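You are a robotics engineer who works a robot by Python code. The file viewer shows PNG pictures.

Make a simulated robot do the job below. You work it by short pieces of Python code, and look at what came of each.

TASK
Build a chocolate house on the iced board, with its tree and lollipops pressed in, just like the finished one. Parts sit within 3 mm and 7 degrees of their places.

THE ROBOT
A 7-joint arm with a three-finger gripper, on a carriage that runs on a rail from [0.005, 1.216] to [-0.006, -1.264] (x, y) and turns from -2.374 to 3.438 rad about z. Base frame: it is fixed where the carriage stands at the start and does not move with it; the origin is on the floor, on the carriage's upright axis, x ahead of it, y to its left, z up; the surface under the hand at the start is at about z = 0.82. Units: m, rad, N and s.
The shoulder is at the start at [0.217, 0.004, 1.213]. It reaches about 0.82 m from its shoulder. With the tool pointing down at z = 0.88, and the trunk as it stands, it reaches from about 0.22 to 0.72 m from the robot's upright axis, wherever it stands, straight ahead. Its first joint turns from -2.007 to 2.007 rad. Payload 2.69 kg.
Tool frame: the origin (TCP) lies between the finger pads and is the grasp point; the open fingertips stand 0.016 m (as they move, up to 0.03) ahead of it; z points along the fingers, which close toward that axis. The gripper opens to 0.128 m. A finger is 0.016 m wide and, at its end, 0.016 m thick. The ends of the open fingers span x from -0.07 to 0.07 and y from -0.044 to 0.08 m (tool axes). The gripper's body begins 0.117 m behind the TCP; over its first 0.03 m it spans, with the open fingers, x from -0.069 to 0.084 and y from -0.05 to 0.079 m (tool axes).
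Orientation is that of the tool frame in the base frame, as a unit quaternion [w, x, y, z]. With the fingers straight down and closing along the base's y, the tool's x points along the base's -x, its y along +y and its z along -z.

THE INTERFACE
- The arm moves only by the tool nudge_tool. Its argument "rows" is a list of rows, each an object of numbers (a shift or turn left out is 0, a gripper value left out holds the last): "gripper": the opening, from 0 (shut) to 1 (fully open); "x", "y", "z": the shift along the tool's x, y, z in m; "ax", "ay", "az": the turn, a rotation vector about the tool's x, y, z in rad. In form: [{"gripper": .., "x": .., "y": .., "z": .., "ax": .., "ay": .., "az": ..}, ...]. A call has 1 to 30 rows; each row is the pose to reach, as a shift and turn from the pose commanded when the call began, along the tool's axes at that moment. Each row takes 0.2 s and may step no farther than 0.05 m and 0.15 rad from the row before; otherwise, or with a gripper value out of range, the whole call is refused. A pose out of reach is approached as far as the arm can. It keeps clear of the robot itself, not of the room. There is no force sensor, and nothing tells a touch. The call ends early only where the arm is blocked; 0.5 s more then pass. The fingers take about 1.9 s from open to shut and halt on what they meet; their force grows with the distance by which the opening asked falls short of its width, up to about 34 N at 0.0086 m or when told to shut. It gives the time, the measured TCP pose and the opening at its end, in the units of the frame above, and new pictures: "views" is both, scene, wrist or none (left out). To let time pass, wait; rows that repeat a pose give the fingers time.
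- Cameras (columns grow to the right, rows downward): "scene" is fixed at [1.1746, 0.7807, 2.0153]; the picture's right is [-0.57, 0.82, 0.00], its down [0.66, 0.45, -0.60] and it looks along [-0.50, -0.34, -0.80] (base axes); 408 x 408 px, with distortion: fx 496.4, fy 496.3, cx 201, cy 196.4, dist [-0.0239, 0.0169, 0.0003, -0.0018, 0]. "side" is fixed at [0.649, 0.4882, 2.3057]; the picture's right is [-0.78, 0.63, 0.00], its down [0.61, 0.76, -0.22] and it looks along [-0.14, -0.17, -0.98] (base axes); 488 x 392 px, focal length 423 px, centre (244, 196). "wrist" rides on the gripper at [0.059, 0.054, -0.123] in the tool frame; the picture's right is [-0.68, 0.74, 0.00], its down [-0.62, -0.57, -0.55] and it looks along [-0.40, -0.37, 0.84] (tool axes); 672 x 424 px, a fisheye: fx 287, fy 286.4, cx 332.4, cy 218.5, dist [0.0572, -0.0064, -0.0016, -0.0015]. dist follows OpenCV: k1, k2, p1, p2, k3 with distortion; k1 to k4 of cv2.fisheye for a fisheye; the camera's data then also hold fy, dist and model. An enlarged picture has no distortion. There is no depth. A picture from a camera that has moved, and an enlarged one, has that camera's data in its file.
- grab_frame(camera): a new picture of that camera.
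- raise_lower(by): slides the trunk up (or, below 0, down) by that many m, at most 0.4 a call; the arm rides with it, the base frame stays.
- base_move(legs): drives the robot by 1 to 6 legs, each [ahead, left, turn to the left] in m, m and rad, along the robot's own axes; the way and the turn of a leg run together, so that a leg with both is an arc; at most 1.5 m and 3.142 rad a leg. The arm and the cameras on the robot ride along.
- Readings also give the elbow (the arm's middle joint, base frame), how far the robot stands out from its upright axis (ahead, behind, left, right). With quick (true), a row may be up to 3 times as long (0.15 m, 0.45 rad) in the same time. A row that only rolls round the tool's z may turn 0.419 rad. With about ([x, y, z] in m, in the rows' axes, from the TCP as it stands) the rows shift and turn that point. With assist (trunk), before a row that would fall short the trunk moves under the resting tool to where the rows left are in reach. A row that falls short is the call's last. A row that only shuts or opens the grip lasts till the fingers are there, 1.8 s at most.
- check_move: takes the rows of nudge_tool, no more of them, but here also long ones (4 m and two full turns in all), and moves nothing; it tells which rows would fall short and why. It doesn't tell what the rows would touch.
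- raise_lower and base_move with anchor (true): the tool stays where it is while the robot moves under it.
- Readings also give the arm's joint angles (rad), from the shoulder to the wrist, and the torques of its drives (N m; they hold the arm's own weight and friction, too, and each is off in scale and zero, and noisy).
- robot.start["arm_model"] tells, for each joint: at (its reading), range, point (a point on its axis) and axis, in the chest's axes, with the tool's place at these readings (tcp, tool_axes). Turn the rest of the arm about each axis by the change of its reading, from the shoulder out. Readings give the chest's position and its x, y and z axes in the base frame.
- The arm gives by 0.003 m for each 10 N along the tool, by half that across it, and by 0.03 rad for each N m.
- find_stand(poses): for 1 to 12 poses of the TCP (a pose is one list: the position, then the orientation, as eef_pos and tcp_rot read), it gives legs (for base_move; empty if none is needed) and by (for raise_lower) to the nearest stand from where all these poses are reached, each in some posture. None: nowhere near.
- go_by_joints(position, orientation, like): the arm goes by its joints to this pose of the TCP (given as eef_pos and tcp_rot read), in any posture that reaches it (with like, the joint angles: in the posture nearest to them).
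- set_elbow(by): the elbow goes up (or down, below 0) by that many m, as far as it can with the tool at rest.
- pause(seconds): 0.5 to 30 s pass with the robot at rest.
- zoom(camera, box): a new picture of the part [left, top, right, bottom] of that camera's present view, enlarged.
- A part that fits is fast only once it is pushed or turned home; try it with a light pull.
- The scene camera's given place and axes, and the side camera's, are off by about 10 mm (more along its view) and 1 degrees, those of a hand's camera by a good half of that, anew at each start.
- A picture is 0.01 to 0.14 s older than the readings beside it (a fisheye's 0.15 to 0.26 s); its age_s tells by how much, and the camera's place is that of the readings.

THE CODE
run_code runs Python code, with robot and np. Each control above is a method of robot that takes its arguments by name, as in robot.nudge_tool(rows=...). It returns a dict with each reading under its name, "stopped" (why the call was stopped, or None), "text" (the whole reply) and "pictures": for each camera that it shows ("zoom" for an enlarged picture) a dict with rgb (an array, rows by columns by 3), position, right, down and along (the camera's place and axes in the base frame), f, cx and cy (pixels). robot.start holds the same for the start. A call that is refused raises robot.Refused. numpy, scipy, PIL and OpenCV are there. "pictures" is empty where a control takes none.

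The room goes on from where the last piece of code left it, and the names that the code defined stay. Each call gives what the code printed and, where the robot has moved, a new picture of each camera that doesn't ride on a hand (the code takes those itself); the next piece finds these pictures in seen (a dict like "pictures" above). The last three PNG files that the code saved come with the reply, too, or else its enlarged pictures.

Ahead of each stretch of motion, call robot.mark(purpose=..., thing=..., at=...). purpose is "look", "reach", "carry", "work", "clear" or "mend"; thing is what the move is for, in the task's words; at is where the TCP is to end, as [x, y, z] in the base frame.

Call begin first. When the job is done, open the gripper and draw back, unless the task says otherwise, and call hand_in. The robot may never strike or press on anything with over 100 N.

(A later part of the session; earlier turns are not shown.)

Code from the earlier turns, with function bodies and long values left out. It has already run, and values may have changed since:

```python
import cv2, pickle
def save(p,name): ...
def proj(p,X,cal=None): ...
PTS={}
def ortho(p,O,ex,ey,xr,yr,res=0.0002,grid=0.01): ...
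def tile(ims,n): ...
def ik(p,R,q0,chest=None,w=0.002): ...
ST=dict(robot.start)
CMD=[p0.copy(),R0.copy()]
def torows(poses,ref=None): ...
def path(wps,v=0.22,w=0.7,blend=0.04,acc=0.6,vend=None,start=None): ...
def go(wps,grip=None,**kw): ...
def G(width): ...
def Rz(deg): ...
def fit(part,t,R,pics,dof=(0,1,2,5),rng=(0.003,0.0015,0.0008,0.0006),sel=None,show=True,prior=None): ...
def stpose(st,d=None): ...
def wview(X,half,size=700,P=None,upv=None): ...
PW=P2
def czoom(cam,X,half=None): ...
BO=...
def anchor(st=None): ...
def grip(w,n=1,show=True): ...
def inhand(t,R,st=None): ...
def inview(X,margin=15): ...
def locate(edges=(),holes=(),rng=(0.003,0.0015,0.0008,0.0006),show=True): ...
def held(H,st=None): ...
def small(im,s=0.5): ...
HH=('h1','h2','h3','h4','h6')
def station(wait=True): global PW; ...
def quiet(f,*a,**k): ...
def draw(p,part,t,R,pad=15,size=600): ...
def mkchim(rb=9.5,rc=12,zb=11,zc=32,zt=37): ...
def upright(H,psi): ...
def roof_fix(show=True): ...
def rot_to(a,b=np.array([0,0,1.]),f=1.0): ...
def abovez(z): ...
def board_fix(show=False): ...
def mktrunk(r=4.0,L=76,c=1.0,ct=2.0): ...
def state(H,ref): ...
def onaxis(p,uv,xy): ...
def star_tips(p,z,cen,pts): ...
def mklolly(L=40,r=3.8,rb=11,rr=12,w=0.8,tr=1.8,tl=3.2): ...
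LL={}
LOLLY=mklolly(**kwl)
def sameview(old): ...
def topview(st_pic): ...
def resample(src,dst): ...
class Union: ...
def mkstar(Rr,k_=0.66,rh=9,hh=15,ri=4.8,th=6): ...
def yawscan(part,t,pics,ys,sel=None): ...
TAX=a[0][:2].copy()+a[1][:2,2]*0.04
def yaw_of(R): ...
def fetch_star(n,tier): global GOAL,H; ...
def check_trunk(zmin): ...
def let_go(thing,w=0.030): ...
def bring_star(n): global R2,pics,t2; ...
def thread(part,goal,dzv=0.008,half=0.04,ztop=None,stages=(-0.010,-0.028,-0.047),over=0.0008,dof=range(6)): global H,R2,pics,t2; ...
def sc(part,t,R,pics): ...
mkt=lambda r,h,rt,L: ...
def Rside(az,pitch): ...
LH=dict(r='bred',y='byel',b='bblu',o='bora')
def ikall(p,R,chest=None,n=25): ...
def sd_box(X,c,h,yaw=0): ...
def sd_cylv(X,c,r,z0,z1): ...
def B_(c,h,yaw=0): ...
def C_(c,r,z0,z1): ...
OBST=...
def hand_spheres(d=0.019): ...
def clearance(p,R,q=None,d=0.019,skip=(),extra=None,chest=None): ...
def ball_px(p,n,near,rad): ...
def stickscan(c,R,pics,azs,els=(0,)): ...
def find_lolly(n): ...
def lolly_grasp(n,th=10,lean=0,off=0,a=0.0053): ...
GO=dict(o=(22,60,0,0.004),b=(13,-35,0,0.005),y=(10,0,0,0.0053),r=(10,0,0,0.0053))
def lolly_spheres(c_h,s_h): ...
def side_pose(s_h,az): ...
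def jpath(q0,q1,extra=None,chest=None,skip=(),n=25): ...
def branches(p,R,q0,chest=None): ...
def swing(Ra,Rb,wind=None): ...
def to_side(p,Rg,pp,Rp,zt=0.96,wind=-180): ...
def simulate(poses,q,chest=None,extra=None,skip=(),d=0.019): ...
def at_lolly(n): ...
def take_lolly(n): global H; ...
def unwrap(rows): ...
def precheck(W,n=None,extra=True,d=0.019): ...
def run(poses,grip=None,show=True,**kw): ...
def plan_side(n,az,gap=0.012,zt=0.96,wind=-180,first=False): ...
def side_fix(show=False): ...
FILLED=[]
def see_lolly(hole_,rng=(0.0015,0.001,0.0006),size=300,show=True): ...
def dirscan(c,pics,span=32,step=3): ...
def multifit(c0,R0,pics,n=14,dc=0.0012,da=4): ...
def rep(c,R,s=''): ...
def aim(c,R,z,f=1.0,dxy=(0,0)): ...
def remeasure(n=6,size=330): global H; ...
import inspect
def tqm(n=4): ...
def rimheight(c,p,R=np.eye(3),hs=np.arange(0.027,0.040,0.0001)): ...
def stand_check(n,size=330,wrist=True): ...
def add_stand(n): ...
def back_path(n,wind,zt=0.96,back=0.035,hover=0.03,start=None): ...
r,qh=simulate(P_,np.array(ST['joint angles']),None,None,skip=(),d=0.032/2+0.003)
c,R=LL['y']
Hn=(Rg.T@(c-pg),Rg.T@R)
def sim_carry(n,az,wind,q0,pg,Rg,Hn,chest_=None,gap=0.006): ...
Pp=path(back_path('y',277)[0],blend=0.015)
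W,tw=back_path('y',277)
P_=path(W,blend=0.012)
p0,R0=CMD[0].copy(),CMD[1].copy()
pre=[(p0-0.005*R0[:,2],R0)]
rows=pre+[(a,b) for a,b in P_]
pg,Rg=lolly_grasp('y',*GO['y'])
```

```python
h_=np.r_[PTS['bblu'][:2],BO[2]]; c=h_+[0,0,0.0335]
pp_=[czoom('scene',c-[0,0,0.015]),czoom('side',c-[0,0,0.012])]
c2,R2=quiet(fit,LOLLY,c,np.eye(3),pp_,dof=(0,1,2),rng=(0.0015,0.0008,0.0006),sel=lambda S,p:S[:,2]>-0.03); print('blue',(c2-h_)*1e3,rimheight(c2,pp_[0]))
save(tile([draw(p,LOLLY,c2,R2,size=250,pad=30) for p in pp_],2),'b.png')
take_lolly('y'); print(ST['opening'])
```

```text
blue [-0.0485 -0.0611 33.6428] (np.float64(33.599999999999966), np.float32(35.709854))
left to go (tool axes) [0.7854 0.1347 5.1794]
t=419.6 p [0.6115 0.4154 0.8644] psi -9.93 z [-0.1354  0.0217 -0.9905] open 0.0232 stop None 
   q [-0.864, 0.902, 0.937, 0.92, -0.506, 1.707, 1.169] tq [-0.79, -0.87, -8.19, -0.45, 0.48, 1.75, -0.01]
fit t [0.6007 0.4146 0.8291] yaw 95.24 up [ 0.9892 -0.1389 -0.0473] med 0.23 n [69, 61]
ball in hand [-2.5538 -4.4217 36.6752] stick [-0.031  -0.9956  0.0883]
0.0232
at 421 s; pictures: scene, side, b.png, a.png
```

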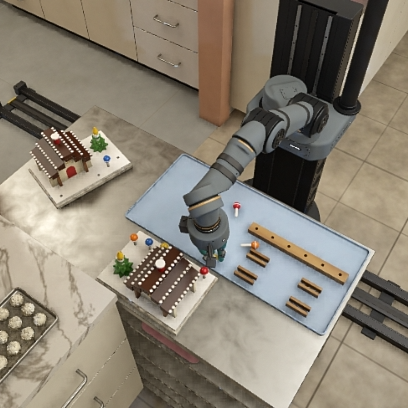

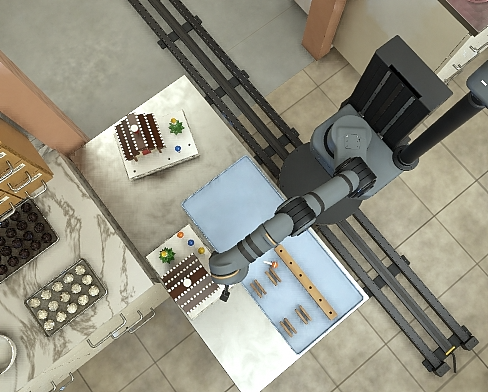

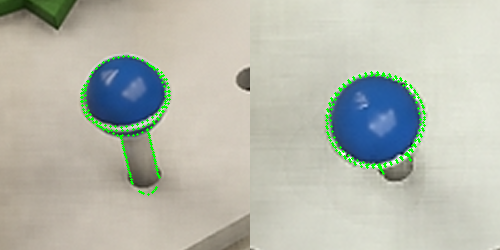

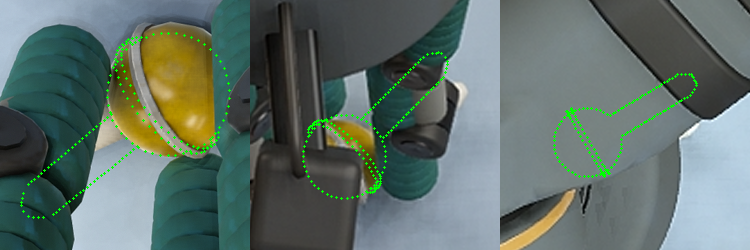

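```python
print(CMD[0],ST['eef_pos'],pg, ST['joint torques'])
c,R=LL['y']
Wz=wview(c,0.05,800); sc_=czoom('scene',c,0.06)
save(Wz['rgb'],'a.png'); save(sc_['rgb'],'b.png'); save(PW['rgb'],'c.png')
import itertools
for k in ('rimE','tray','mboard'):
    f=OBST[k]; print(k,[c_.cell_contents for c_ in f.__closure__] if f.__closure__ else None)
```

```text
[0.6104 0.4156 0.8648] [0.6115, 0.4154, 0.8644] [0.6078 0.4162 0.8605] [-1.38, -0.16, -8.77, -0.22, 0.55, 1.61, 0.02]
rimE [[0.635, 0.44, 0.826], [0.002, 0.325, 0.006], 0]
tray [[0.487, 0.44, 0.82], [0.15, 0.325, 0.005], 0]
mboard [[0.745, 0.323, 0.832], [0.092, 0.132, 0.0125], 0]
at 421 s; pictures: a.png, b.png, c.png
```

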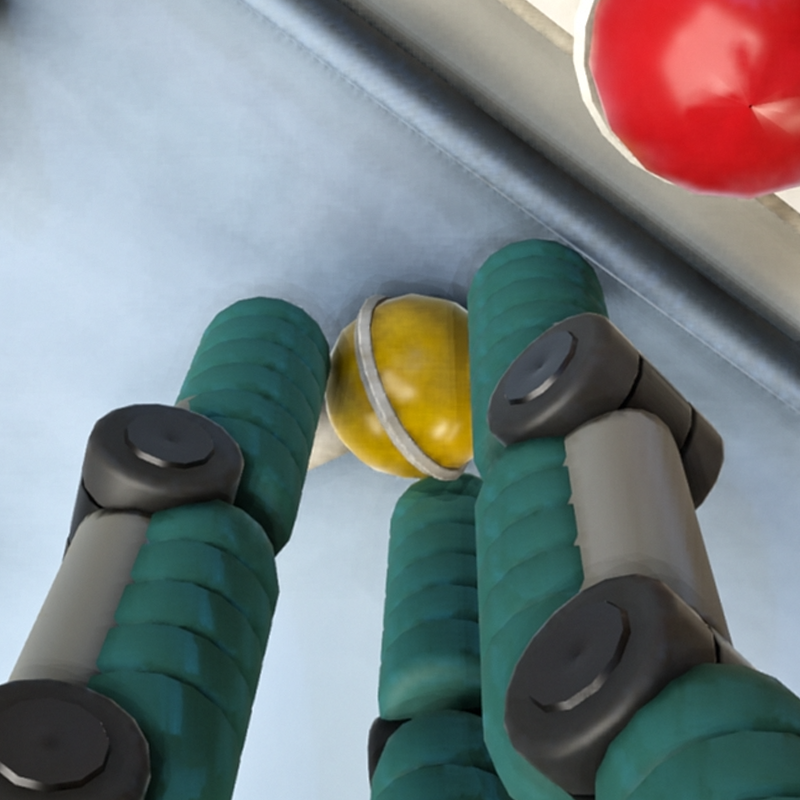

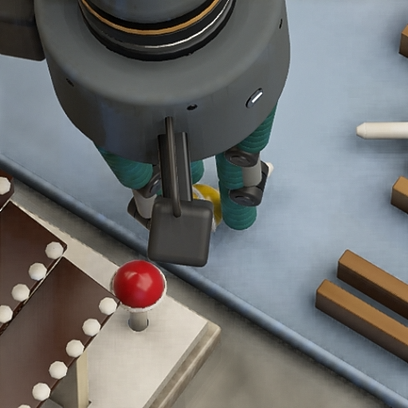

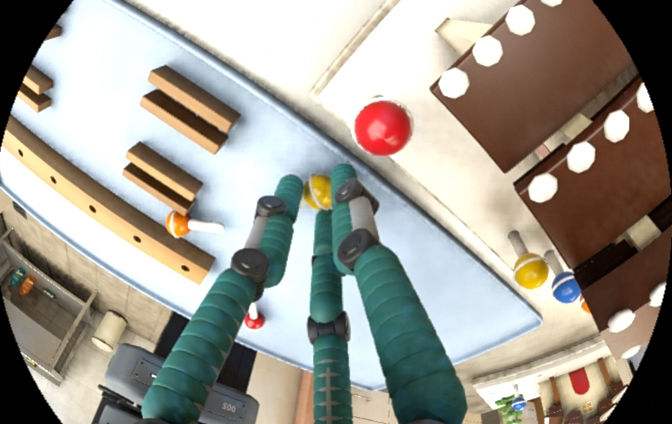

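```python
pg,Rg=lolly_grasp('y',*GO['y'])
CMD[:]=[pg-0.001*Rg[:,2]+Rg@np.array([0.7854,0.1347,5.1794])*1e-3,Rg.copy()]   # the pose really commanded
p_,R_=stpose(PW['st']); print('true',p_,R_[:,2],'cmd',CMD[0])
c,R=LL['y']; Wa=wview(c,0.035,600); Sc=czoom('scene',c); best=[]
for zz in (0.025,0.027,0.029):
    for da in range(-40,41,10):
        c0=p_+R_[:,2]*zz; R0=Rz(da)@R
        try: A=quiet(fit,LOLLY,c0,R0,[Wa,Sc],dof=range(6),rng=(0.0015,0.001,0.0006))
        except Exception: continue
        best.append((sum(sc(LOLLY,*A,[Wa,Sc])),A))
best.sort(key=lambda r:-r[0])
for s,A in best[:5]:
    h=inhand(*A); sd=-A[1][:,2]; print(round(s,1),A[0],'az %.1f el %.1f'%(np.degrees(np.arctan2(sd[1],sd[0])),np.degrees(np.arcsin(sd[2]))),h[0]*1e3,-h[1][:,2])
save(tile([draw(p,LOLLY,*best[0][1],size=400,pad=40) for p in (Wa,Sc)],2),'a.png')
# rim: rectified views at z=0.832
Wr=wview(np.array([0.63,0.44,0.832]),0.05,800)
ims=[]
for p in (Wr,czoom('scene',np.array([0.63,0.45,0.832]))):
    im=ortho(p,np.array([0.63,0.44,0.832]),[1,0,0],[0,1,0],(-0.025,0.025),(-0.03,0.03),0.000125,0).copy()
    for x in np.arange(0.61,0.651,0.005): cv2.line(im,(int((x-0.605)/0.000125),0),(int((x-0.605)/0.000125),20 if abs(x-0.63)>1e-6 else 480),(255,0,0),1)
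    ims.append(im)
save(np.hstack(ims),'b.png')
```

```text
true [0.6104 0.4156 0.8648] [-0.1339  0.0198 -0.9908] cmd [0.6074 0.417  0.8563]
63.2 [0.6069 0.416  0.8361] az 160.3 el -3.7 [-0.1208  0.4544 28.8721] [ 0.1725 -0.9654  0.1956]
62.3 [0.6072 0.4161 0.8367] az 160.1 el -3.4 [ 0.0287  0.5977 28.338 ] [ 0.1757 -0.9657  0.1912]
57.6 [0.6073 0.416  0.8371] az 160.1 el -3.8 [-0.0471  0.6809 27.9217] [ 0.1759 -0.9643  0.1979]
56.5 [0.6089 0.4176 0.8399] az 146.2 el -3.6 [ 1.7919  1.6387 24.8957] [ 0.4068 -0.8949  0.1835]
56.0 [0.6092 0.4177 0.8402] az 154.0 el -1.3 [ 1.964   1.8136 24.5918] [ 0.28   -0.9479  0.1518]
at 421 s; pictures: a.png, b.png
```

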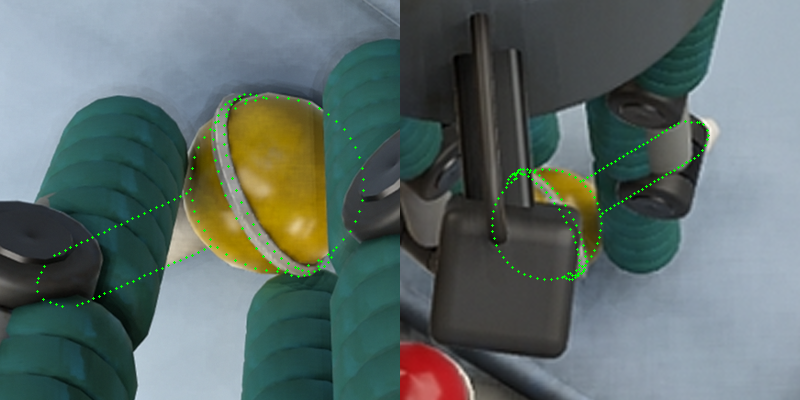

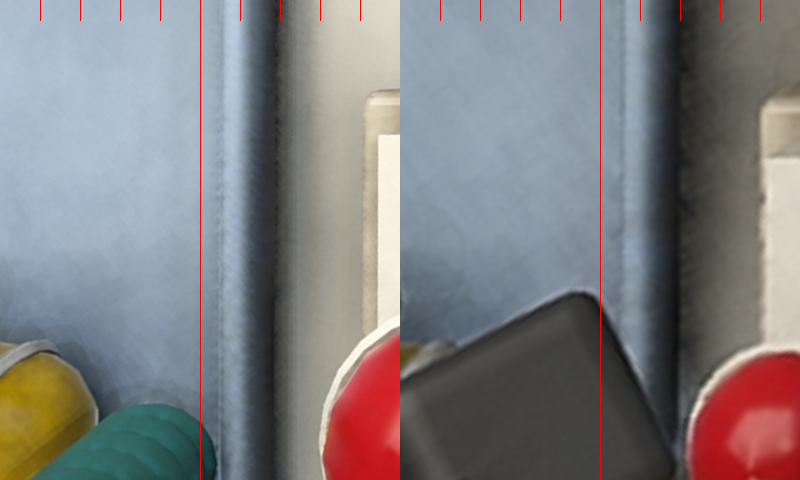

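```python
OBST['rimE']=(lambda old:(lambda X:old(X+[0.005,0,0])))(OBST['rimE']) if 'rimE_old' not in globals() else OBST['rimE']; rimE_old=True
pa=np.array([0.5975,0.4151,0.8642])
for P in (pa,pa+Rg[:,2]*0.004): print(clearance(P,Rg,d=0.022,skip=('Ly','tray')))
robot.mark(purpose='mend',thing='yellow lollipop',at=[float(x) for x in pa])
run([(np.array([0.6074,0.4165,0.8620]),Rg),(np.array([0.6060,0.4160,0.8668]),Rg),(np.array([0.6015,0.4155,0.8670]),Rg),(np.array([0.5980,0.4151,0.8660]),Rg),(pa,Rg),(pa,Rg,G(0.029))],show=False)
station(); quiet(locate,[],HH); p_,R_=stpose(PW['st']); print('true',p_,R_[:,2],ST['opening'],ST['joint torques'])
c=np.array([0.593,0.416,0.8361]); Wa=wview(c,0.035,600); Sc=czoom('scene',c); best=[]
for da in range(-30,11,10):
    for dx in (-0.0015,0,0.0015):
        try: A=quiet(fit,LOLLY,c+[dx,0,0],Rz(da)@R,[Wa,Sc],dof=(0,1,3,4,5),rng=(0.0015,0.001,0.0006))
        except Exception: continue
        best.append((sum(sc(LOLLY,*A,[Wa,Sc])),A))
best.sort(key=lambda r:-r[0])
for s,A in best[:4]:
    h=inhand(*A); sd=-A[1][:,2]; print(round(s,1),A[0],'az %.1f el %.1f'%(np.degrees(np.arctan2(sd[1],sd[0])),np.degrees(np.arcsin(sd[2]))),h[0]*1e3,-h[1][:,2])
save(tile([draw(p,LOLLY,*best[0][1],size=400,pad=40) for p in (Wa,Sc)],2),'a.png')
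```

```text
(6.0, 'rimE')
(5.3, 'table')
true [0.5978 0.4151 0.8641] [-0.1682  0.0263 -0.9854] 0.0293 [0.14, 0.83, -20.92, -5.19, -0.1, 0.3, 0.09]
80.0 [0.593  0.4166 0.8361] az 154.7 el 0.2 [ 0.6843 -0.1399 28.4664] [ 0.2678 -0.95    0.1604]
75.2 [0.5927 0.4164 0.8361] az 154.5 el -0.4 [ 0.4573 -0.3978 28.5115] [ 0.2723 -0.9472  0.1694]
71.4 [0.5927 0.4163 0.8361] az 158.8 el 0.3 [ 0.4102 -0.4656 28.5234] [ 0.1997 -0.9667  0.1603]
67.1 [0.5928 0.4163 0.8361] az 157.3 el 1.0 [ 0.4311 -0.3112 28.4966] [ 0.2251 -0.9629  0.1487]
at 424 s; pictures: scene, side, a.png
```

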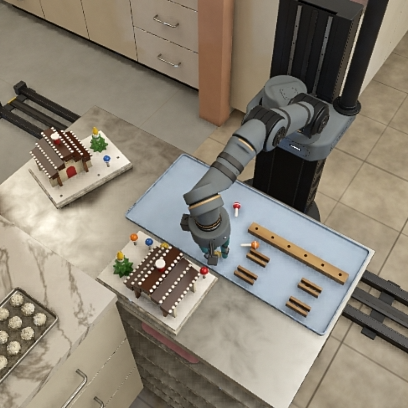

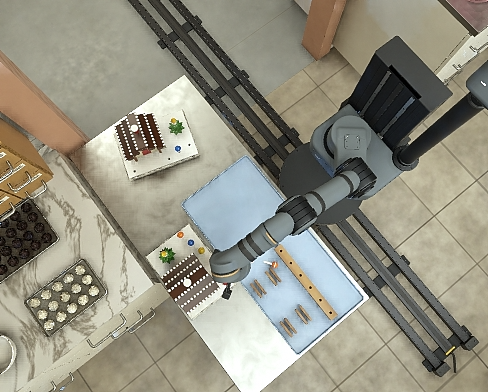

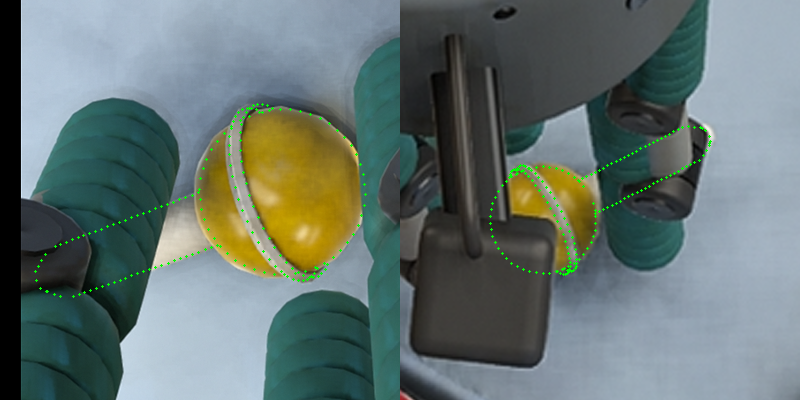

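```python
LL['y']=best[0][1]; pg,Rg=lolly_grasp('y',*GO['y']); print(pg,clearance(pg,Rg,d=0.022,skip=('Ly',)),clearance(pg,Rg,d=0.022,skip=('Ly','tray','table')))
anchor()
robot.mark(purpose='mend',thing='yellow lollipop',at=[float(x) for x in pg])
go([(pg,Rg)],v=0.03,w=0.5,show=False)
station(); c,R=LL['y']; Wa=wview(c-R[:,2]*0.005,0.03,500); p_,R_=quiet(locate,[(LOLLY,c,R,Wa)],HH); e=Rg.T@(pg-p_); print('left to go (tool axes)',e*1e3,ST['joint torques'])
def fit_held(c,R,span=(-15,0,15),cams=('scene',)):
    station(); quiet(locate,[],HH); pics=[wview(c-R[:,2]*0.005,0.035,600)]+[czoom(k,c) for k in cams]; p_,R_=stpose(PW['st']); best=[]
    for zz in (0.0235,0.025):
        for da in span:
            try: A=quiet(fit,LOLLY,p_+R_[:,2]*zz,Rz(da)@R,pics,dof=range(6),rng=(0.0015,0.001,0.0006))
            except Exception: continue
            best.append((sum(sc(LOLLY,*A,pics)),A))
    best.sort(key=lambda r:-r[0])
    for s,A in best[:3]:
        h=inhand(*A); print(round(s,1),A[0],h[0]*1e3,-h[1][:,2])
    save(tile([draw(p,LOLLY,*best[0][1],size=330,pad=40) for p in pics],len(pics)),'a.png'); return inhand(*best[0][1])
if np.linalg.norm(e[:2])<0.0018 and abs(e[2])<0.0013:
    grip(0.013); H=fit_held(c,R); anchor()
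```

```text
[0.5969 0.4147 0.8604] (1.2, 'tray') (7.4, 'rimE')
left to go (tool axes) [0.4097 0.5377 0.0432] [0.33, 0.47, -20.98, -5.5, -0.01, 0.29, 0.02]
t=425.8 p [0.5966 0.4137 0.8612] psi -25.58 z [-0.1561  0.0759 -0.9848] open 0.0228 stop None 
   q [-0.911, 0.993, 0.929, 0.956, -0.457, 1.705, 1.388] tq [0.38, 0.92, -20.79, -5.35, 0.01, 0.31, 0.06]
72.0 [0.5927 0.4165 0.8366] [ 0.0606  0.0491 24.4599] [ 0.015  -0.9889  0.1479]
68.5 [0.5928 0.4166 0.8365] [ 0.19    0.1065 24.5203] [ 0.0134 -0.9901  0.1398]
50.7 [0.5921 0.4169 0.8353] [ 0.1598 -0.3961 25.8989] [ 0.2329 -0.9601  0.1545]
at 427 s; pictures: scene, side, a.png
```

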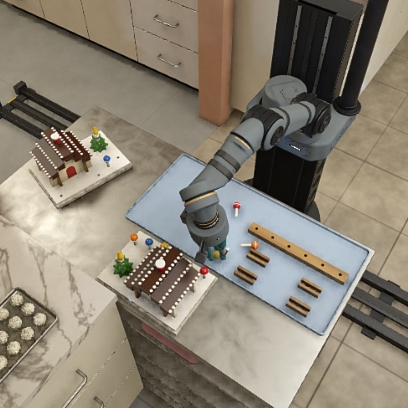

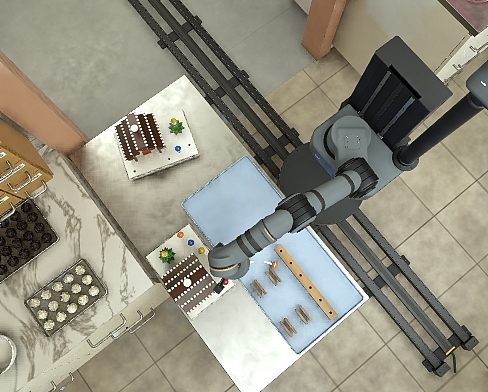

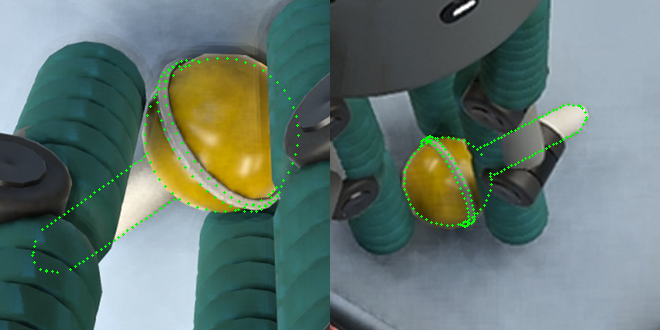

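```python
OBST.pop('Ly',None)
for az in (268,272,276):
    W,pp,Rp,hole_=plan_side('y',az,gap=0.008,wind=-290,first=True); print(az,pp); ok=precheck(W,'y')
    pe=pp-[0,0,0.008+0.009]; print('final',clearance(pe,Rp,d=0.0235),clearance(pe,Rp,d=0.0235,skip=('board',)),clearance(pe,Rp,d=0.0235,skip=('board','Pb')))
save(small(PW['rgb']),'a.png') if False else save(cv2.resize(PW['rgb'],(168,106)),'a.png')
```

```text
268 [ 0.5676 -0.0165  0.8958]
{'err': np.float64(0.0), 'clear': (8.0, 'board'), 'lo': array([-0.72,  0.35,  0.56,  0.91, -2.19,  1.42, -2.44]), 'hi': array([-0.14,  0.79,  1.03,  1.85, -0.57,  1.96,  1.1 ]), 'step': 0.15, 'n': 40}
every row is in reach
final (6.1, 'board') (8.2, 'Pb') (13.1, 'roof1')
272 [ 0.5659 -0.0165  0.8958]
{'err': np.float64(0.0), 'clear': (8.0, 'board'), 'lo': array([-0.72,  0.42,  0.52,  0.91, -2.3 ,  1.32, -2.36]), 'hi': array([-0.18,  0.79,  1.  ,  1.95, -0.57,  1.96,  1.1 ]), 'step': 0.16, 'n': 40}
every row is in reach
final (5.7, 'board') (7.6, 'Pb') (13.0, 'roof1')
276 [ 0.5642 -0.0166  0.8958]
{'err': np.float64(0.0), 'clear': (8.0, 'board'), 'lo': array([-0.72,  0.49,  0.48,  0.91, -2.41,  1.23, -2.28]), 'hi': array([-0.22,  0.79,  0.98,  2.04, -0.57,  1.96,  1.1 ]), 'step': 0.15, 'n': 41}
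every row is in reach
final (5.7, 'board') (7.1, 'Pb') (12.9, 'roof1')
at 427 s; pictures: scene, side, a.png
```

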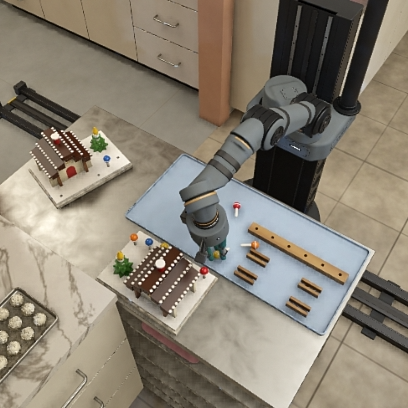

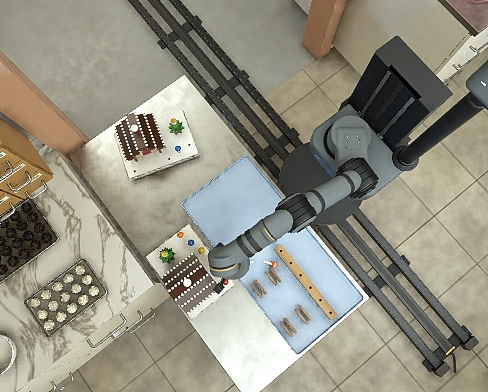

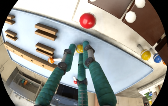

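```python
W,pp,Rp,hole_=plan_side('y',270,gap=0.007,wind=-290,first=True)
robot.mark(purpose='carry',thing='yellow lollipop',at=[float(x) for x in pp-[0,0,0.0135]])
go(W,blend=0.02,show=False); print(ST['stopped'],ST['joint angles'],ST['opening'])
c3,R3,pics=remeasure(10)
print('true-cmd',(stpose(PW['st'])[0]-CMD[0])*1e3)
```

```text
None [-0.143, 0.344, 1.025, 1.859, -2.236, 1.648, -2.337] 0.0228
pred tip [-1.56 -0.88  6.3 ] ball [-1.7  -0.81 46.3 ] axis [-0.003  0.002  1.   ] in hand [ 0.1  0.  24.5] [ 0.015 -0.989  0.148]
91.4 tip [-1.9  -0.59  7.03] ball [-1.53 -0.42 47.03] axis [0.009 0.004 1.   ] in hand [ 0.2  0.7 24. ] [ 0.002 -0.989  0.15 ]
90.9 tip [-1.86 -0.57  7.09] ball [-1.54 -0.32 47.08] axis [0.008 0.006 1.   ] in hand [ 0.2  0.8 23.9] [ 0.004 -0.988  0.152]
open 0.0228 tq [0.27, 0.86, -18.75, -3.08, -0.65, 1.76, 0.05]
true-cmd [-1.7205 -0.7994 -0.7385]
at 437 s; pictures: scene, side, a.png
```

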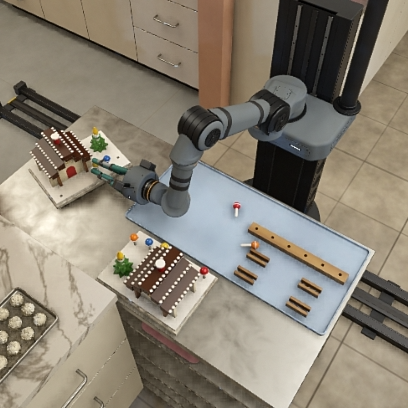

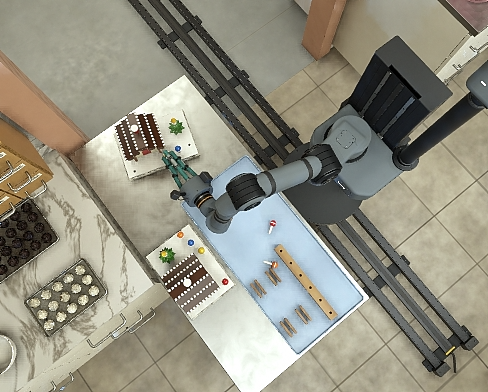

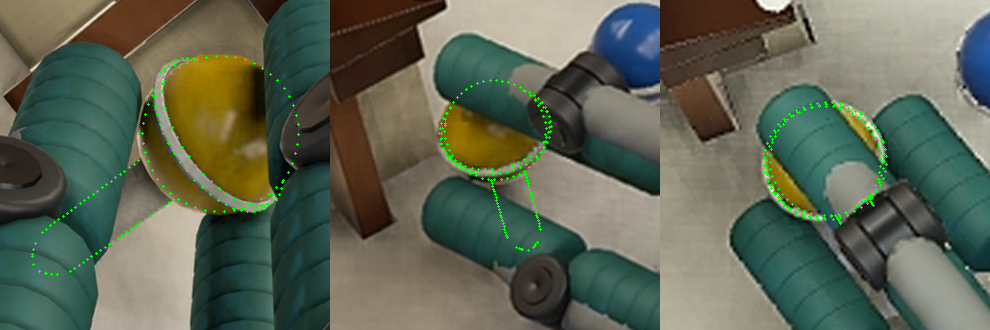

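```python
p0,R0=CMD[0].copy(),CMD[1].copy()
run([(p0+[0.0016,0.0008,-0.002],R0),(p0+[0.0018,0.0009,-0.005],R0)],show=False)
c3,R3,pics=remeasure(4); print(CMD[0])
```

```text
pred tip [ 0.52 -0.29  1.09] ball [ 0.24 -0.17 41.09] axis [-0.007  0.003  1.   ] in hand [ 0.1  0.  24.5] [ 0.015 -0.989  0.148]
89.2 tip [0.7  0.59 1.58] ball [ 0.48  0.13 41.57] axis [-0.005 -0.011  1.   ] in hand [ 0.3  0.5 24.1] [ 0.014 -0.991  0.134]
85.4 tip [0.65 0.63 1.49] ball [ 0.55  0.02 41.49] axis [-0.003 -0.015  1.   ] in hand [ 0.4  0.4 24.2] [ 0.011 -0.991  0.13 ]
open 0.0228 tq [0.45, 1.12, -18.5, -3.01, -0.66, 1.76, 0.06]
[ 0.5686 -0.0156  0.8898]
at 438 s; pictures: scene, side, a.png
```

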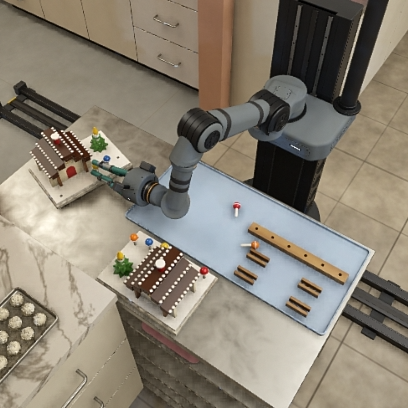

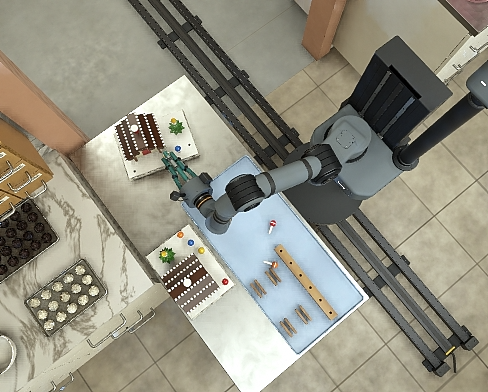

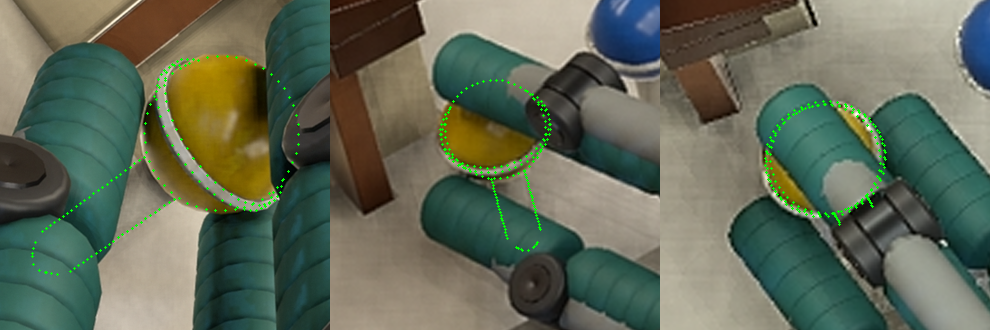

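```python
p0,R0=CMD[0].copy(),CMD[1].copy(); d=np.array([-0.0003,0.0001,0])
robot.mark(purpose='work',thing='yellow lollipop',at=[float(x) for x in p0+d-[0,0,0.008]])
run([(p0+d-[0,0,z*1e-3],R0) for z in (2.5,5.5,8.3,10.8)],show=False)
c3,R3,pics=remeasure(4); print(CMD[0])
```

```text
pred tip [ 0.59  2.28 -6.28] ball [ 0.33  2.34 33.72] axis [-0.007  0.001  1.   ] in hand [ 0.1  0.  24.5] [ 0.015 -0.989  0.148]
82.3 tip [-0.29  1.95 -6.32] ball [ 0.12  1.49 33.67] axis [ 0.01  -0.011  1.   ] in hand [-0.1  0.1 25.3] [-0.002 -0.991  0.135]
81.3 tip [-0.28  1.63 -6.05] ball [ 0.13  1.76 33.95] axis [0.01  0.003 1.   ] in hand [-0.1  0.4 25. ] [-0.002 -0.989  0.15 ]
open 0.0228 tq [0.52, 1.0, -16.13, -2.17, -0.62, -0.13, 0.22]
[ 0.5683 -0.0155  0.879 ]
at 439 s; pictures: scene, side, a.png
```

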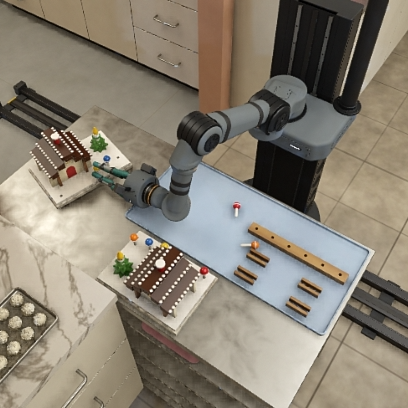

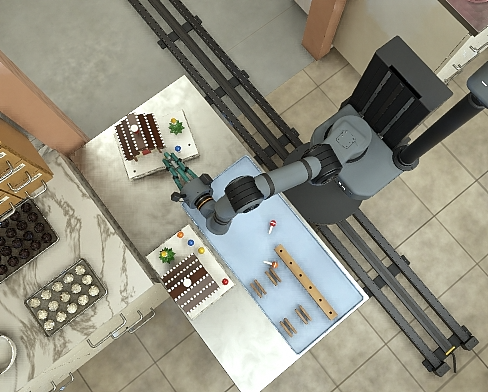

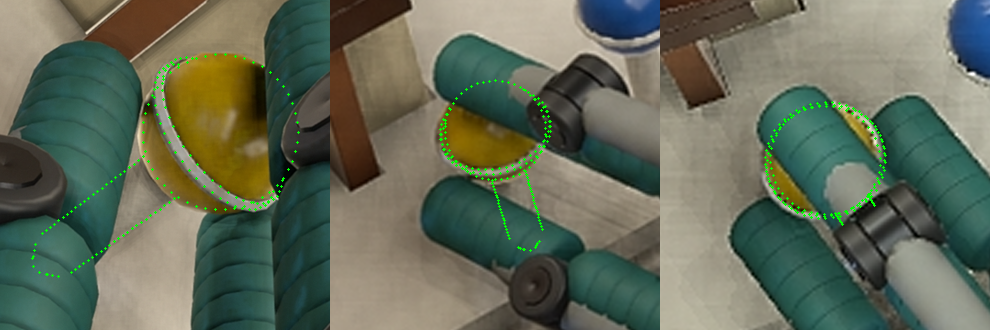

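```python
def fixed_check(n,size=330):
    h_=np.r_[PTS[LH[n]][:2],BO[2]]; c=h_+[0,0,0.0335]
    pp_=[czoom('scene',c-[0,0,0.012]),czoom('side',c-[0,0,0.012])]
    c2,R2=quiet(fit,LOLLY,c,np.eye(3),pp_,dof=(0,1,2),rng=(0.0015,0.0008,0.0006),sel=lambda S,p:S[:,2]>-0.03); print(n,'ball',np.round((c2-h_)*1e3,2))
    return [draw(p,LOLLY,c,np.eye(3),size=size,pad=30) for p in pp_],c2,pp_
ims,c2,pp_=fixed_check('y',450); save(tile(ims,2),'a.png'); print(ST['eef_pos'],stpose(PW['st'])[0],PW['st']['d']*1e3)
```

```text
y ball [ 0.17  0.95 34.75]
[0.5678, -0.0131, 0.8809] [ 0.5672 -0.0142  0.8815] [-0.7105 -0.4619  0.124   6.9627 -5.6381 -1.8273]
at 439 s; pictures: a.png
```

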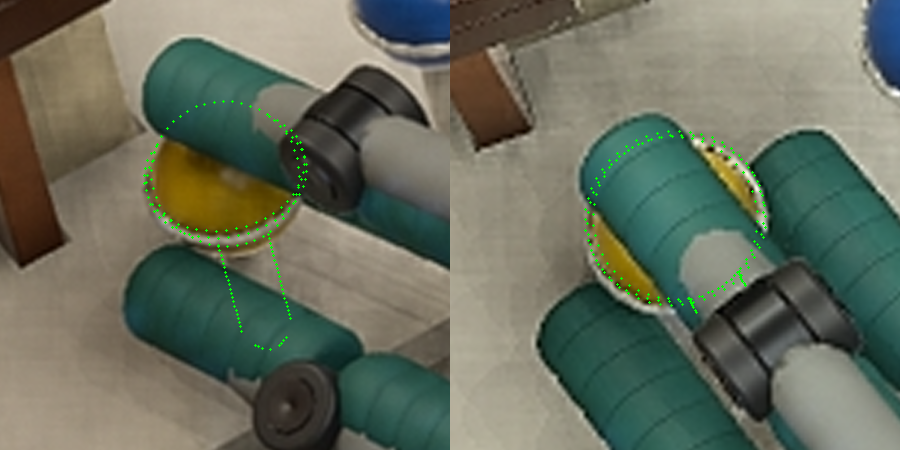

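```python
def topview(n,res=0.00008,h=0.018,N=3):
    h_=np.r_[PTS[LH[n]][:2],BO[2]]; c=h_+[0,0,0.0335]; acc=0
    for k in range(N):
        p=czoom('side',c+[0.0007*k,-0.0004*k,0]); acc=acc+ortho(p,c,[1,0,0],[0,1,0],(-h,h),(-h,h),res,0).astype(np.float32)/N
    im=acc.astype(np.uint8).copy(); m=int(h/res)
    for a in np.linspace(0,2*np.pi,60,endpoint=False): cv2.circle(im,(int(round(m+0.012/res*np.cos(a))),int(round(m+0.012/res*np.sin(a)))),1,(255,0,0),-1)
    return im
save(np.hstack([topview('y'),topview('b')]),'a.png')
# wrist pose again, with the seated blue lollipop and the tree as further landmarks
cb=np.r_[PTS['bblu'][:2],BO[2]+0.0335]; print(inview(cb),[ (h,inview(PTS[h])) for h in ('bred','bora')])
save(PW['rgb'],'b.png'); side_fix(True); c,R=held(H); rep(c,R,'pred')
```

```text
True [('bred', np.True_), ('bora', np.True_)]
locate d [-0.7229 -0.4867 -0.0215  6.0057 -6.3973 -1.5144] med 0.09 n [48, 41, 27, 40, 41] 1 
   true [ 0.5672 -0.0142  0.8813] psi -87.37 true-cmd [-1.0917  1.2659  2.3446] [-2.5515 -7.7984 -5.057 ]
pred tip [ 0.63  2.15 -6.39] ball [ 0.31  2.26 33.61] axis [-0.008  0.003  1.   ] in hand [ 0.1  0.  24.5] [ 0.015 -0.989  0.148]
at 440 s; pictures: scene, side, a.png, b.png
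```

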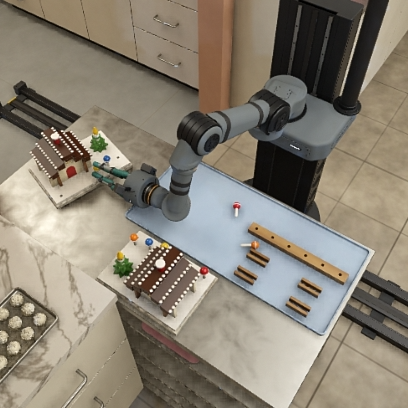

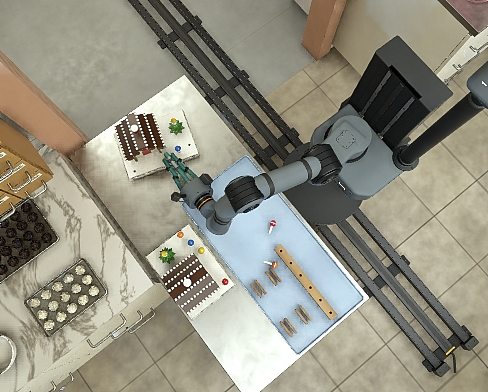

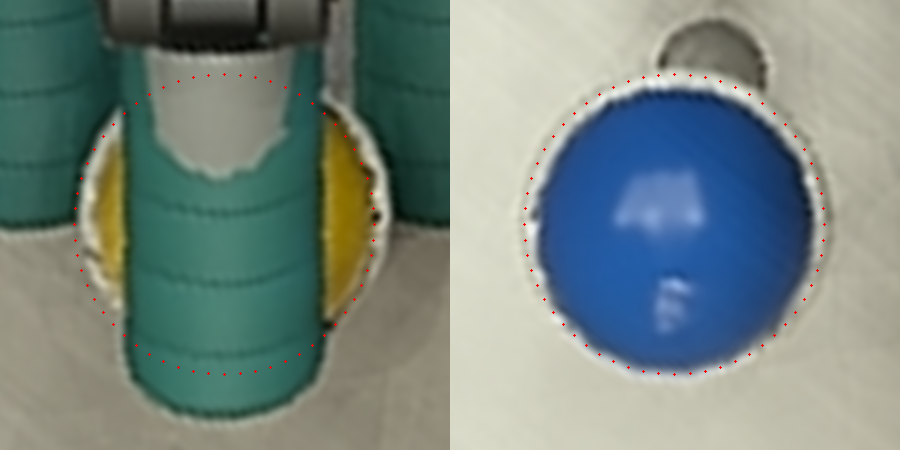

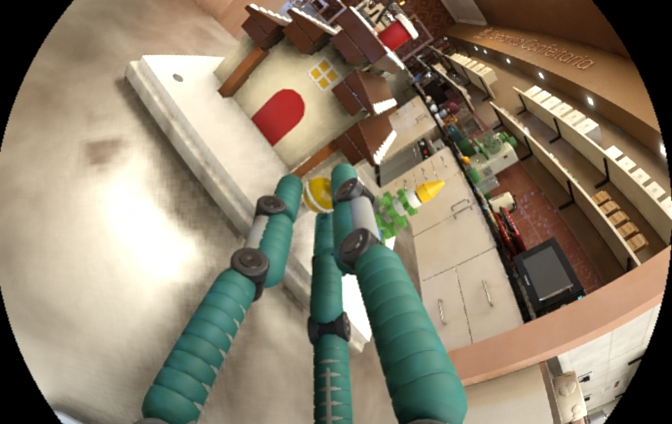

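```python
print(TAX,PTS['btree'])
p0,R0=CMD[0].copy(),CMD[1].copy()
run([(p0+[-0.0001,-0.0013,-0.0005],R0)],show=False)
c3,R3,pics=remeasure(2); print(CMD[0],ST['eef_pos'])
save(np.hstack([topview('y'),topview('b')]),'a.png')
```

```text
[ 0.4762 -0.1195] [ 0.4762 -0.1194  0.8443]
pred tip [ 0.61  2.   -6.4 ] ball [ 0.23  2.13 33.6 ] axis [-0.01   0.003  1.   ] in hand [ 0.1  0.  24.5] [ 0.015 -0.989  0.148]
85.9 tip [-0.25  1.98 -6.38] ball [ 0.16  1.31 33.61] axis [ 0.01  -0.017  1.   ] in hand [-0.   0.2 25.3] [-0.005 -0.992  0.128]
83.5 tip [-0.27  1.73 -6.06] ball [ 0.24  1.63 33.94] axis [ 0.013 -0.003  1.   ] in hand [ 0.1  0.5 24.9] [-0.007 -0.99   0.142]
open 0.0228 tq [1.27, 1.82, -15.16, -2.05, -0.74, -0.31, 0.08]
[ 0.5682 -0.0168  0.8785] [0.5678, -0.0133, 0.8809]
at 441 s; pictures: scene, side, a.png
```

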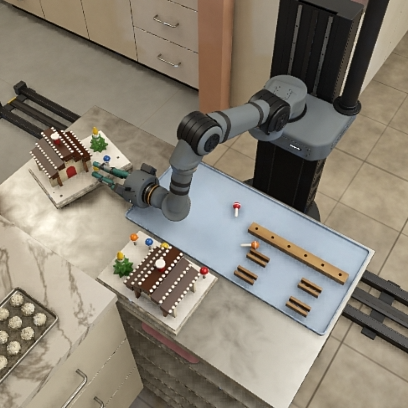

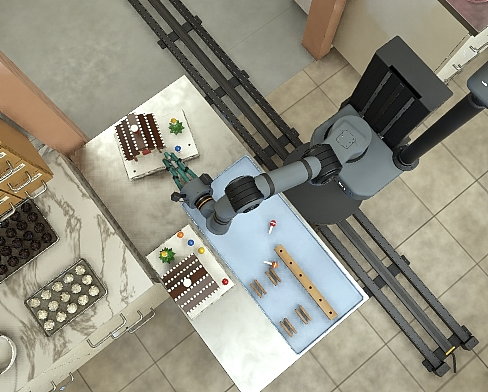

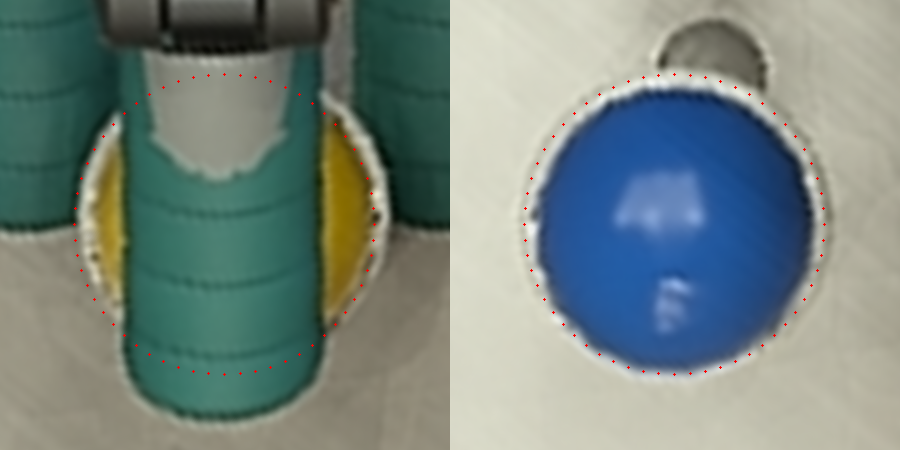

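```python
p0,R0=CMD[0].copy(),CMD[1].copy()
robot.mark(purpose='clear',thing='yellow lollipop',at=[float(x) for x in p0+[0,0,0.003]-0.03*R0[:,2]])
run([(p0,R0,G(0.032)),(p0+[0,0,0.0028],R0,G(0.032))],show=False)
side_fix(); print('open',ST['opening'],ST['joint torques'],stpose(PW['st'])[0])
(c3,R3),pics=stand_check('y'); save(np.hstack([topview('y'),topview('b')]),'b.png')
```

```text
open 0.0316 [0.14, 0.94, -18.45, -3.29, -0.66, 1.77, 0.11] [ 0.5671 -0.0174  0.8816]
y 105.6 ball [-1.05 -0.67 33.39] axis [-0.012  0.005  1.   ]
y 105.4 ball [-1.05 -0.66 33.41] axis [-0.011  0.005  1.   ]
y 99.5 ball [-0.86 -0.52 33.52] axis [-0.003  0.009  1.   ]
at 442 s; pictures: scene, side, a.png, b.png
```

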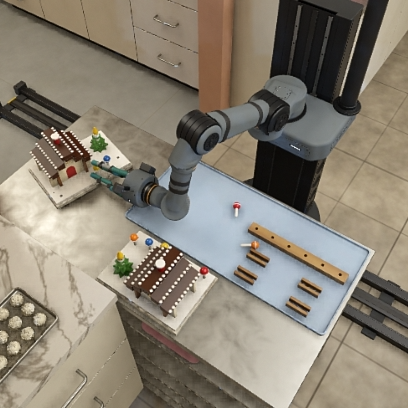

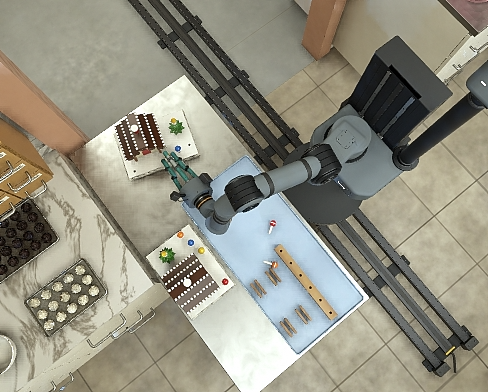

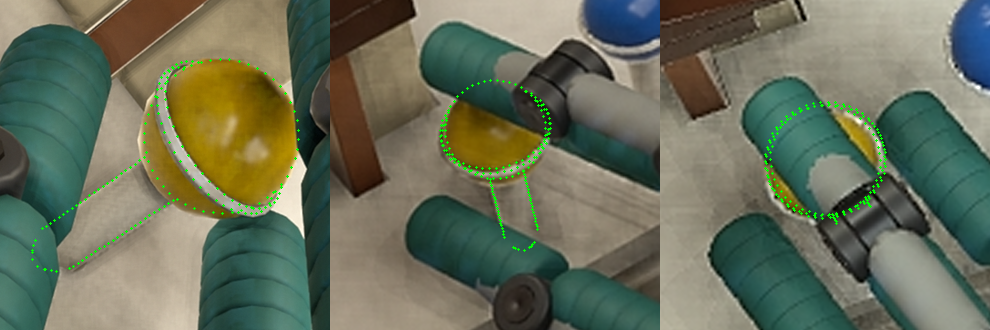

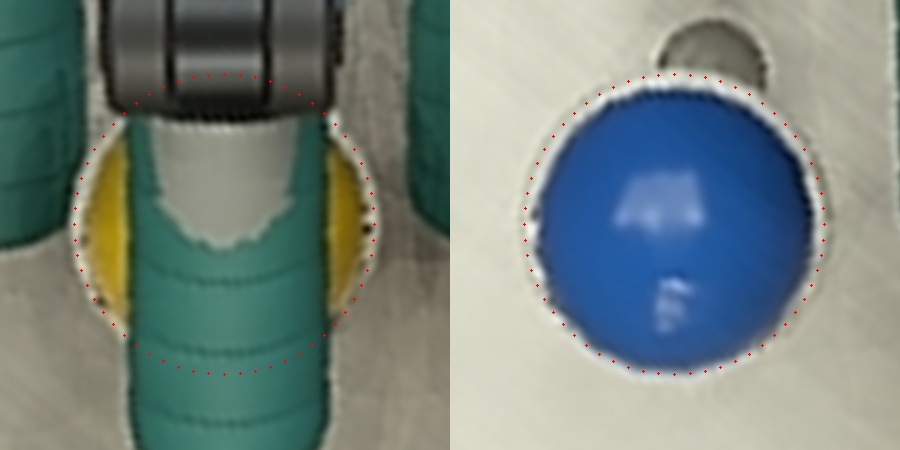

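```python
FILLED.append('byel'); add_stand('y'); anchor()
for n in 'or': pp_=find_lolly(n)
print([ (j['range']) for j in robot.start['arm_model']['joints']] if 'joints' in robot.start['arm_model'] else robot.start['arm_model'].keys())
ch0=np.array(ST['chest position']); print(ch0, ST['joint angles'])
def sim_back(n,wind,q0,start,chest_):
    W,tw=back_path(n,wind,start=start); P_=path(W,blend=0.015,start=start)
    q0,e=ik(start[0],start[1],q0,chest_,w=0.001)
    r,q=simulate(P_[3:],q0,chest_,None,skip=(),d=0.0225); print('back',n,round(tw),r,np.round(q,2)); return q
for by in (0.318,0.25,0.18):
    ch_=ch0+[0,by-ch0[1],0]; print('base',by)
    q0=np.array(ST['joint angles'])
    # posture after an anchored or plain base move
    for n,azs in (('o',(268,)),):
        pg,Rg=lolly_grasp(n,*GO[n]); c,R=LL[n]; Hn=(Rg.T@(c-pg),Rg.T@R)
        for wind in (140,):
            qh=sim_back(n,wind,q0,(CMD[0]+[0,0,0],CMD[1]),ch_)
            for az in azs: sim_carry(n,az,-wind,qh,pg,Rg,Hn,ch_)
print(GO['o'],clearance(pg,Rg,d=0.022,skip=('Lo',)),clearance(pg,Rg,d=0.022,skip=('Lo','tray','table')))
save(tile([draw(p,LOLLY,*LL['o'],size=300,pad=60) for p in (czoom('scene',LL['o'][0]),czoom('side',LL['o'][0]))],2),'a.png')
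```

```text
o [0.5074 0.4871 0.8364] az -54.9 el 0.6
r [0.4211 0.3727 0.8366] az 30.0 el -2.9
dict_keys(['at', 'range', 'point', 'axis', 'slides', 'tcp', 'tool_axes'])
[0.0025 0.3169 1.0311] [-0.138, 0.335, 1.065, 1.827, -2.232, 1.648, -2.327]
base 0.318
back o 166 {'err': np.float64(0.0), 'clear': (12.0, 'rack'), 'lo': array([-0.87,  0.28, -0.21,  2.01, -2.06,  0.29, -2.24]), 'hi': array([-0.24,  0.69,  0.78,  2.44, -0.15,  1.54, -0.37]), 'step': 0.21, 'n': 25} [-0.87  0.69  0.07  2.44 -0.2   0.29 -0.37]
o 268 -163 {'err': np.float64(0.0), 'clear': (6.0, 'board'), 'lo': array([-0.8 ,  0.3 , -0.28,  2.26, -2.29,  0.58, -2.11]), 'hi': array([-0.07,  0.61,  0.91,  2.46, -0.15,  1.68, -0.62]), 'step': 0.21, 'n': 26} [-0.07  0.32  0.91  2.26 -2.29  1.68 -2.05] final (6.6, 'board') (8.5, 'Pb')
base 0.25
back o 166 {'err': np.float64(0.0), 'clear': (12.0, 'rack'), 'lo': array([-1.04,  0.29, -0.14,  1.99, -1.94,  0.37, -2.28]), 'hi': array([-0.35,  0.68,  0.79,  2.32, -0.28,  1.61, -0.02]), 'step': 0.21, 'n': 25} [-1.04  0.68  0.17  2.3  -0.42  0.37 -0.02]
o 268 -163 {'err': np.float64(0.0), 'clear': (6.0, 'board'), 'lo': array([-0.95,  0.29, -0.22,  2.22, -2.13,  0.62, -2.11]), 'hi': array([-0.22,  0.57,  0.91,  2.43, -0.28,  1.67, -0.33]), 'step': 0.21, 'n': 26} [-0.22  0.3   0.91  2.28 -2.13  1.67 -2.03] final (6.6, 'board') (8.5, 'Pb')
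base 0.18
back o 166 {'err': np.float64(0.0), 'clear': (12.0, 'rack'), 'lo': array([-1.12,  0.23, -0.04,  1.93, -1.83,  0.49, -2.35]), 'hi': array([-0.45,  0.57,  0.81,  2.2 , -0.41,  1.7 ,  0.21]), 'step': 0.2, 'n': 25} [-1.12  0.57  0.28  2.13 -0.55  0.49  0.21]
o 268 -163 {'err': np.float64(0.0), 'clear': (6.0, 'board'), 'lo': array([-1.04,  0.25, -0.12,  2.05, -1.94,  0.7 , -2.15]), 'hi': array([-0.36,  0.47,  0.92,  2.34, -0.41,  1.67, -0.11]), 'step': 0.19, 'n': 26} [-0.36  0.25  0.92  2.25 -1.94  1.66 -2.05] final (6.6, 'board') (8.5, 'Pb')
(22, 60, 0, 0.004) (1.4, 'tray') (1.9, 'st1')
at 442 s; pictures: a.png
```

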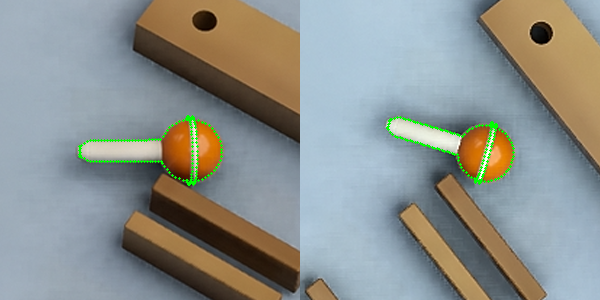

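```python
print(np.round(robot.start['arm_model']['range'],2))
for k in ('st1','st2','rack'):
    f=OBST[k]; print(k,[c_.cell_contents for c_ in f.__closure__])
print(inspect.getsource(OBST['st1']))
c=LL['o'][0]; ps=[czoom('scene',c+[0.02,0.01,0]),czoom('side',c+[0.02,0.01,0])]
def boxdraw(im,p,cen,half,yaw,k):
    import itertools
    C=np.array([np.array(cen)+Rz(yaw)@(np.array(s)*half) for s in itertools.product((-1,1),repeat=3)]); U=proj(p,C)*k
    for i in range(8):
        for j in range(i):
            if bin(i^j).count('1')==1: cv2.line(im,tuple(int(round(x)) for x in U[i]),tuple(int(round(x)) for x in U[j]),(0,255,0),1)
ims=[]
for p in ps:
    im=cv2.resize(p['rgb'],None,fx=2,fy=2,interpolation=cv2.INTER_CUBIC)
    for k in ('st1','rack'):
        v=[c_.cell_contents for c_ in OBST[k].__closure__]; boxdraw(im,p,v[0],np.array(v[1]),v[2],2)
    ims.append(im[:780,100:800] if im.shape[1]>850 else im[:780,:700])
save(np.hstack(ims),'a.png')
```

```text
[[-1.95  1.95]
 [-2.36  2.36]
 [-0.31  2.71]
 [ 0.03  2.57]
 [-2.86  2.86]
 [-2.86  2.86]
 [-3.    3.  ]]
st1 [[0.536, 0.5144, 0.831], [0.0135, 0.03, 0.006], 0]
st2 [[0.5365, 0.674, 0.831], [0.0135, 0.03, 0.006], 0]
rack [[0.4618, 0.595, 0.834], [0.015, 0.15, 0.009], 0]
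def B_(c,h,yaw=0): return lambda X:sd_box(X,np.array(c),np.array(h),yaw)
at 442 s; pictures: a.png
```

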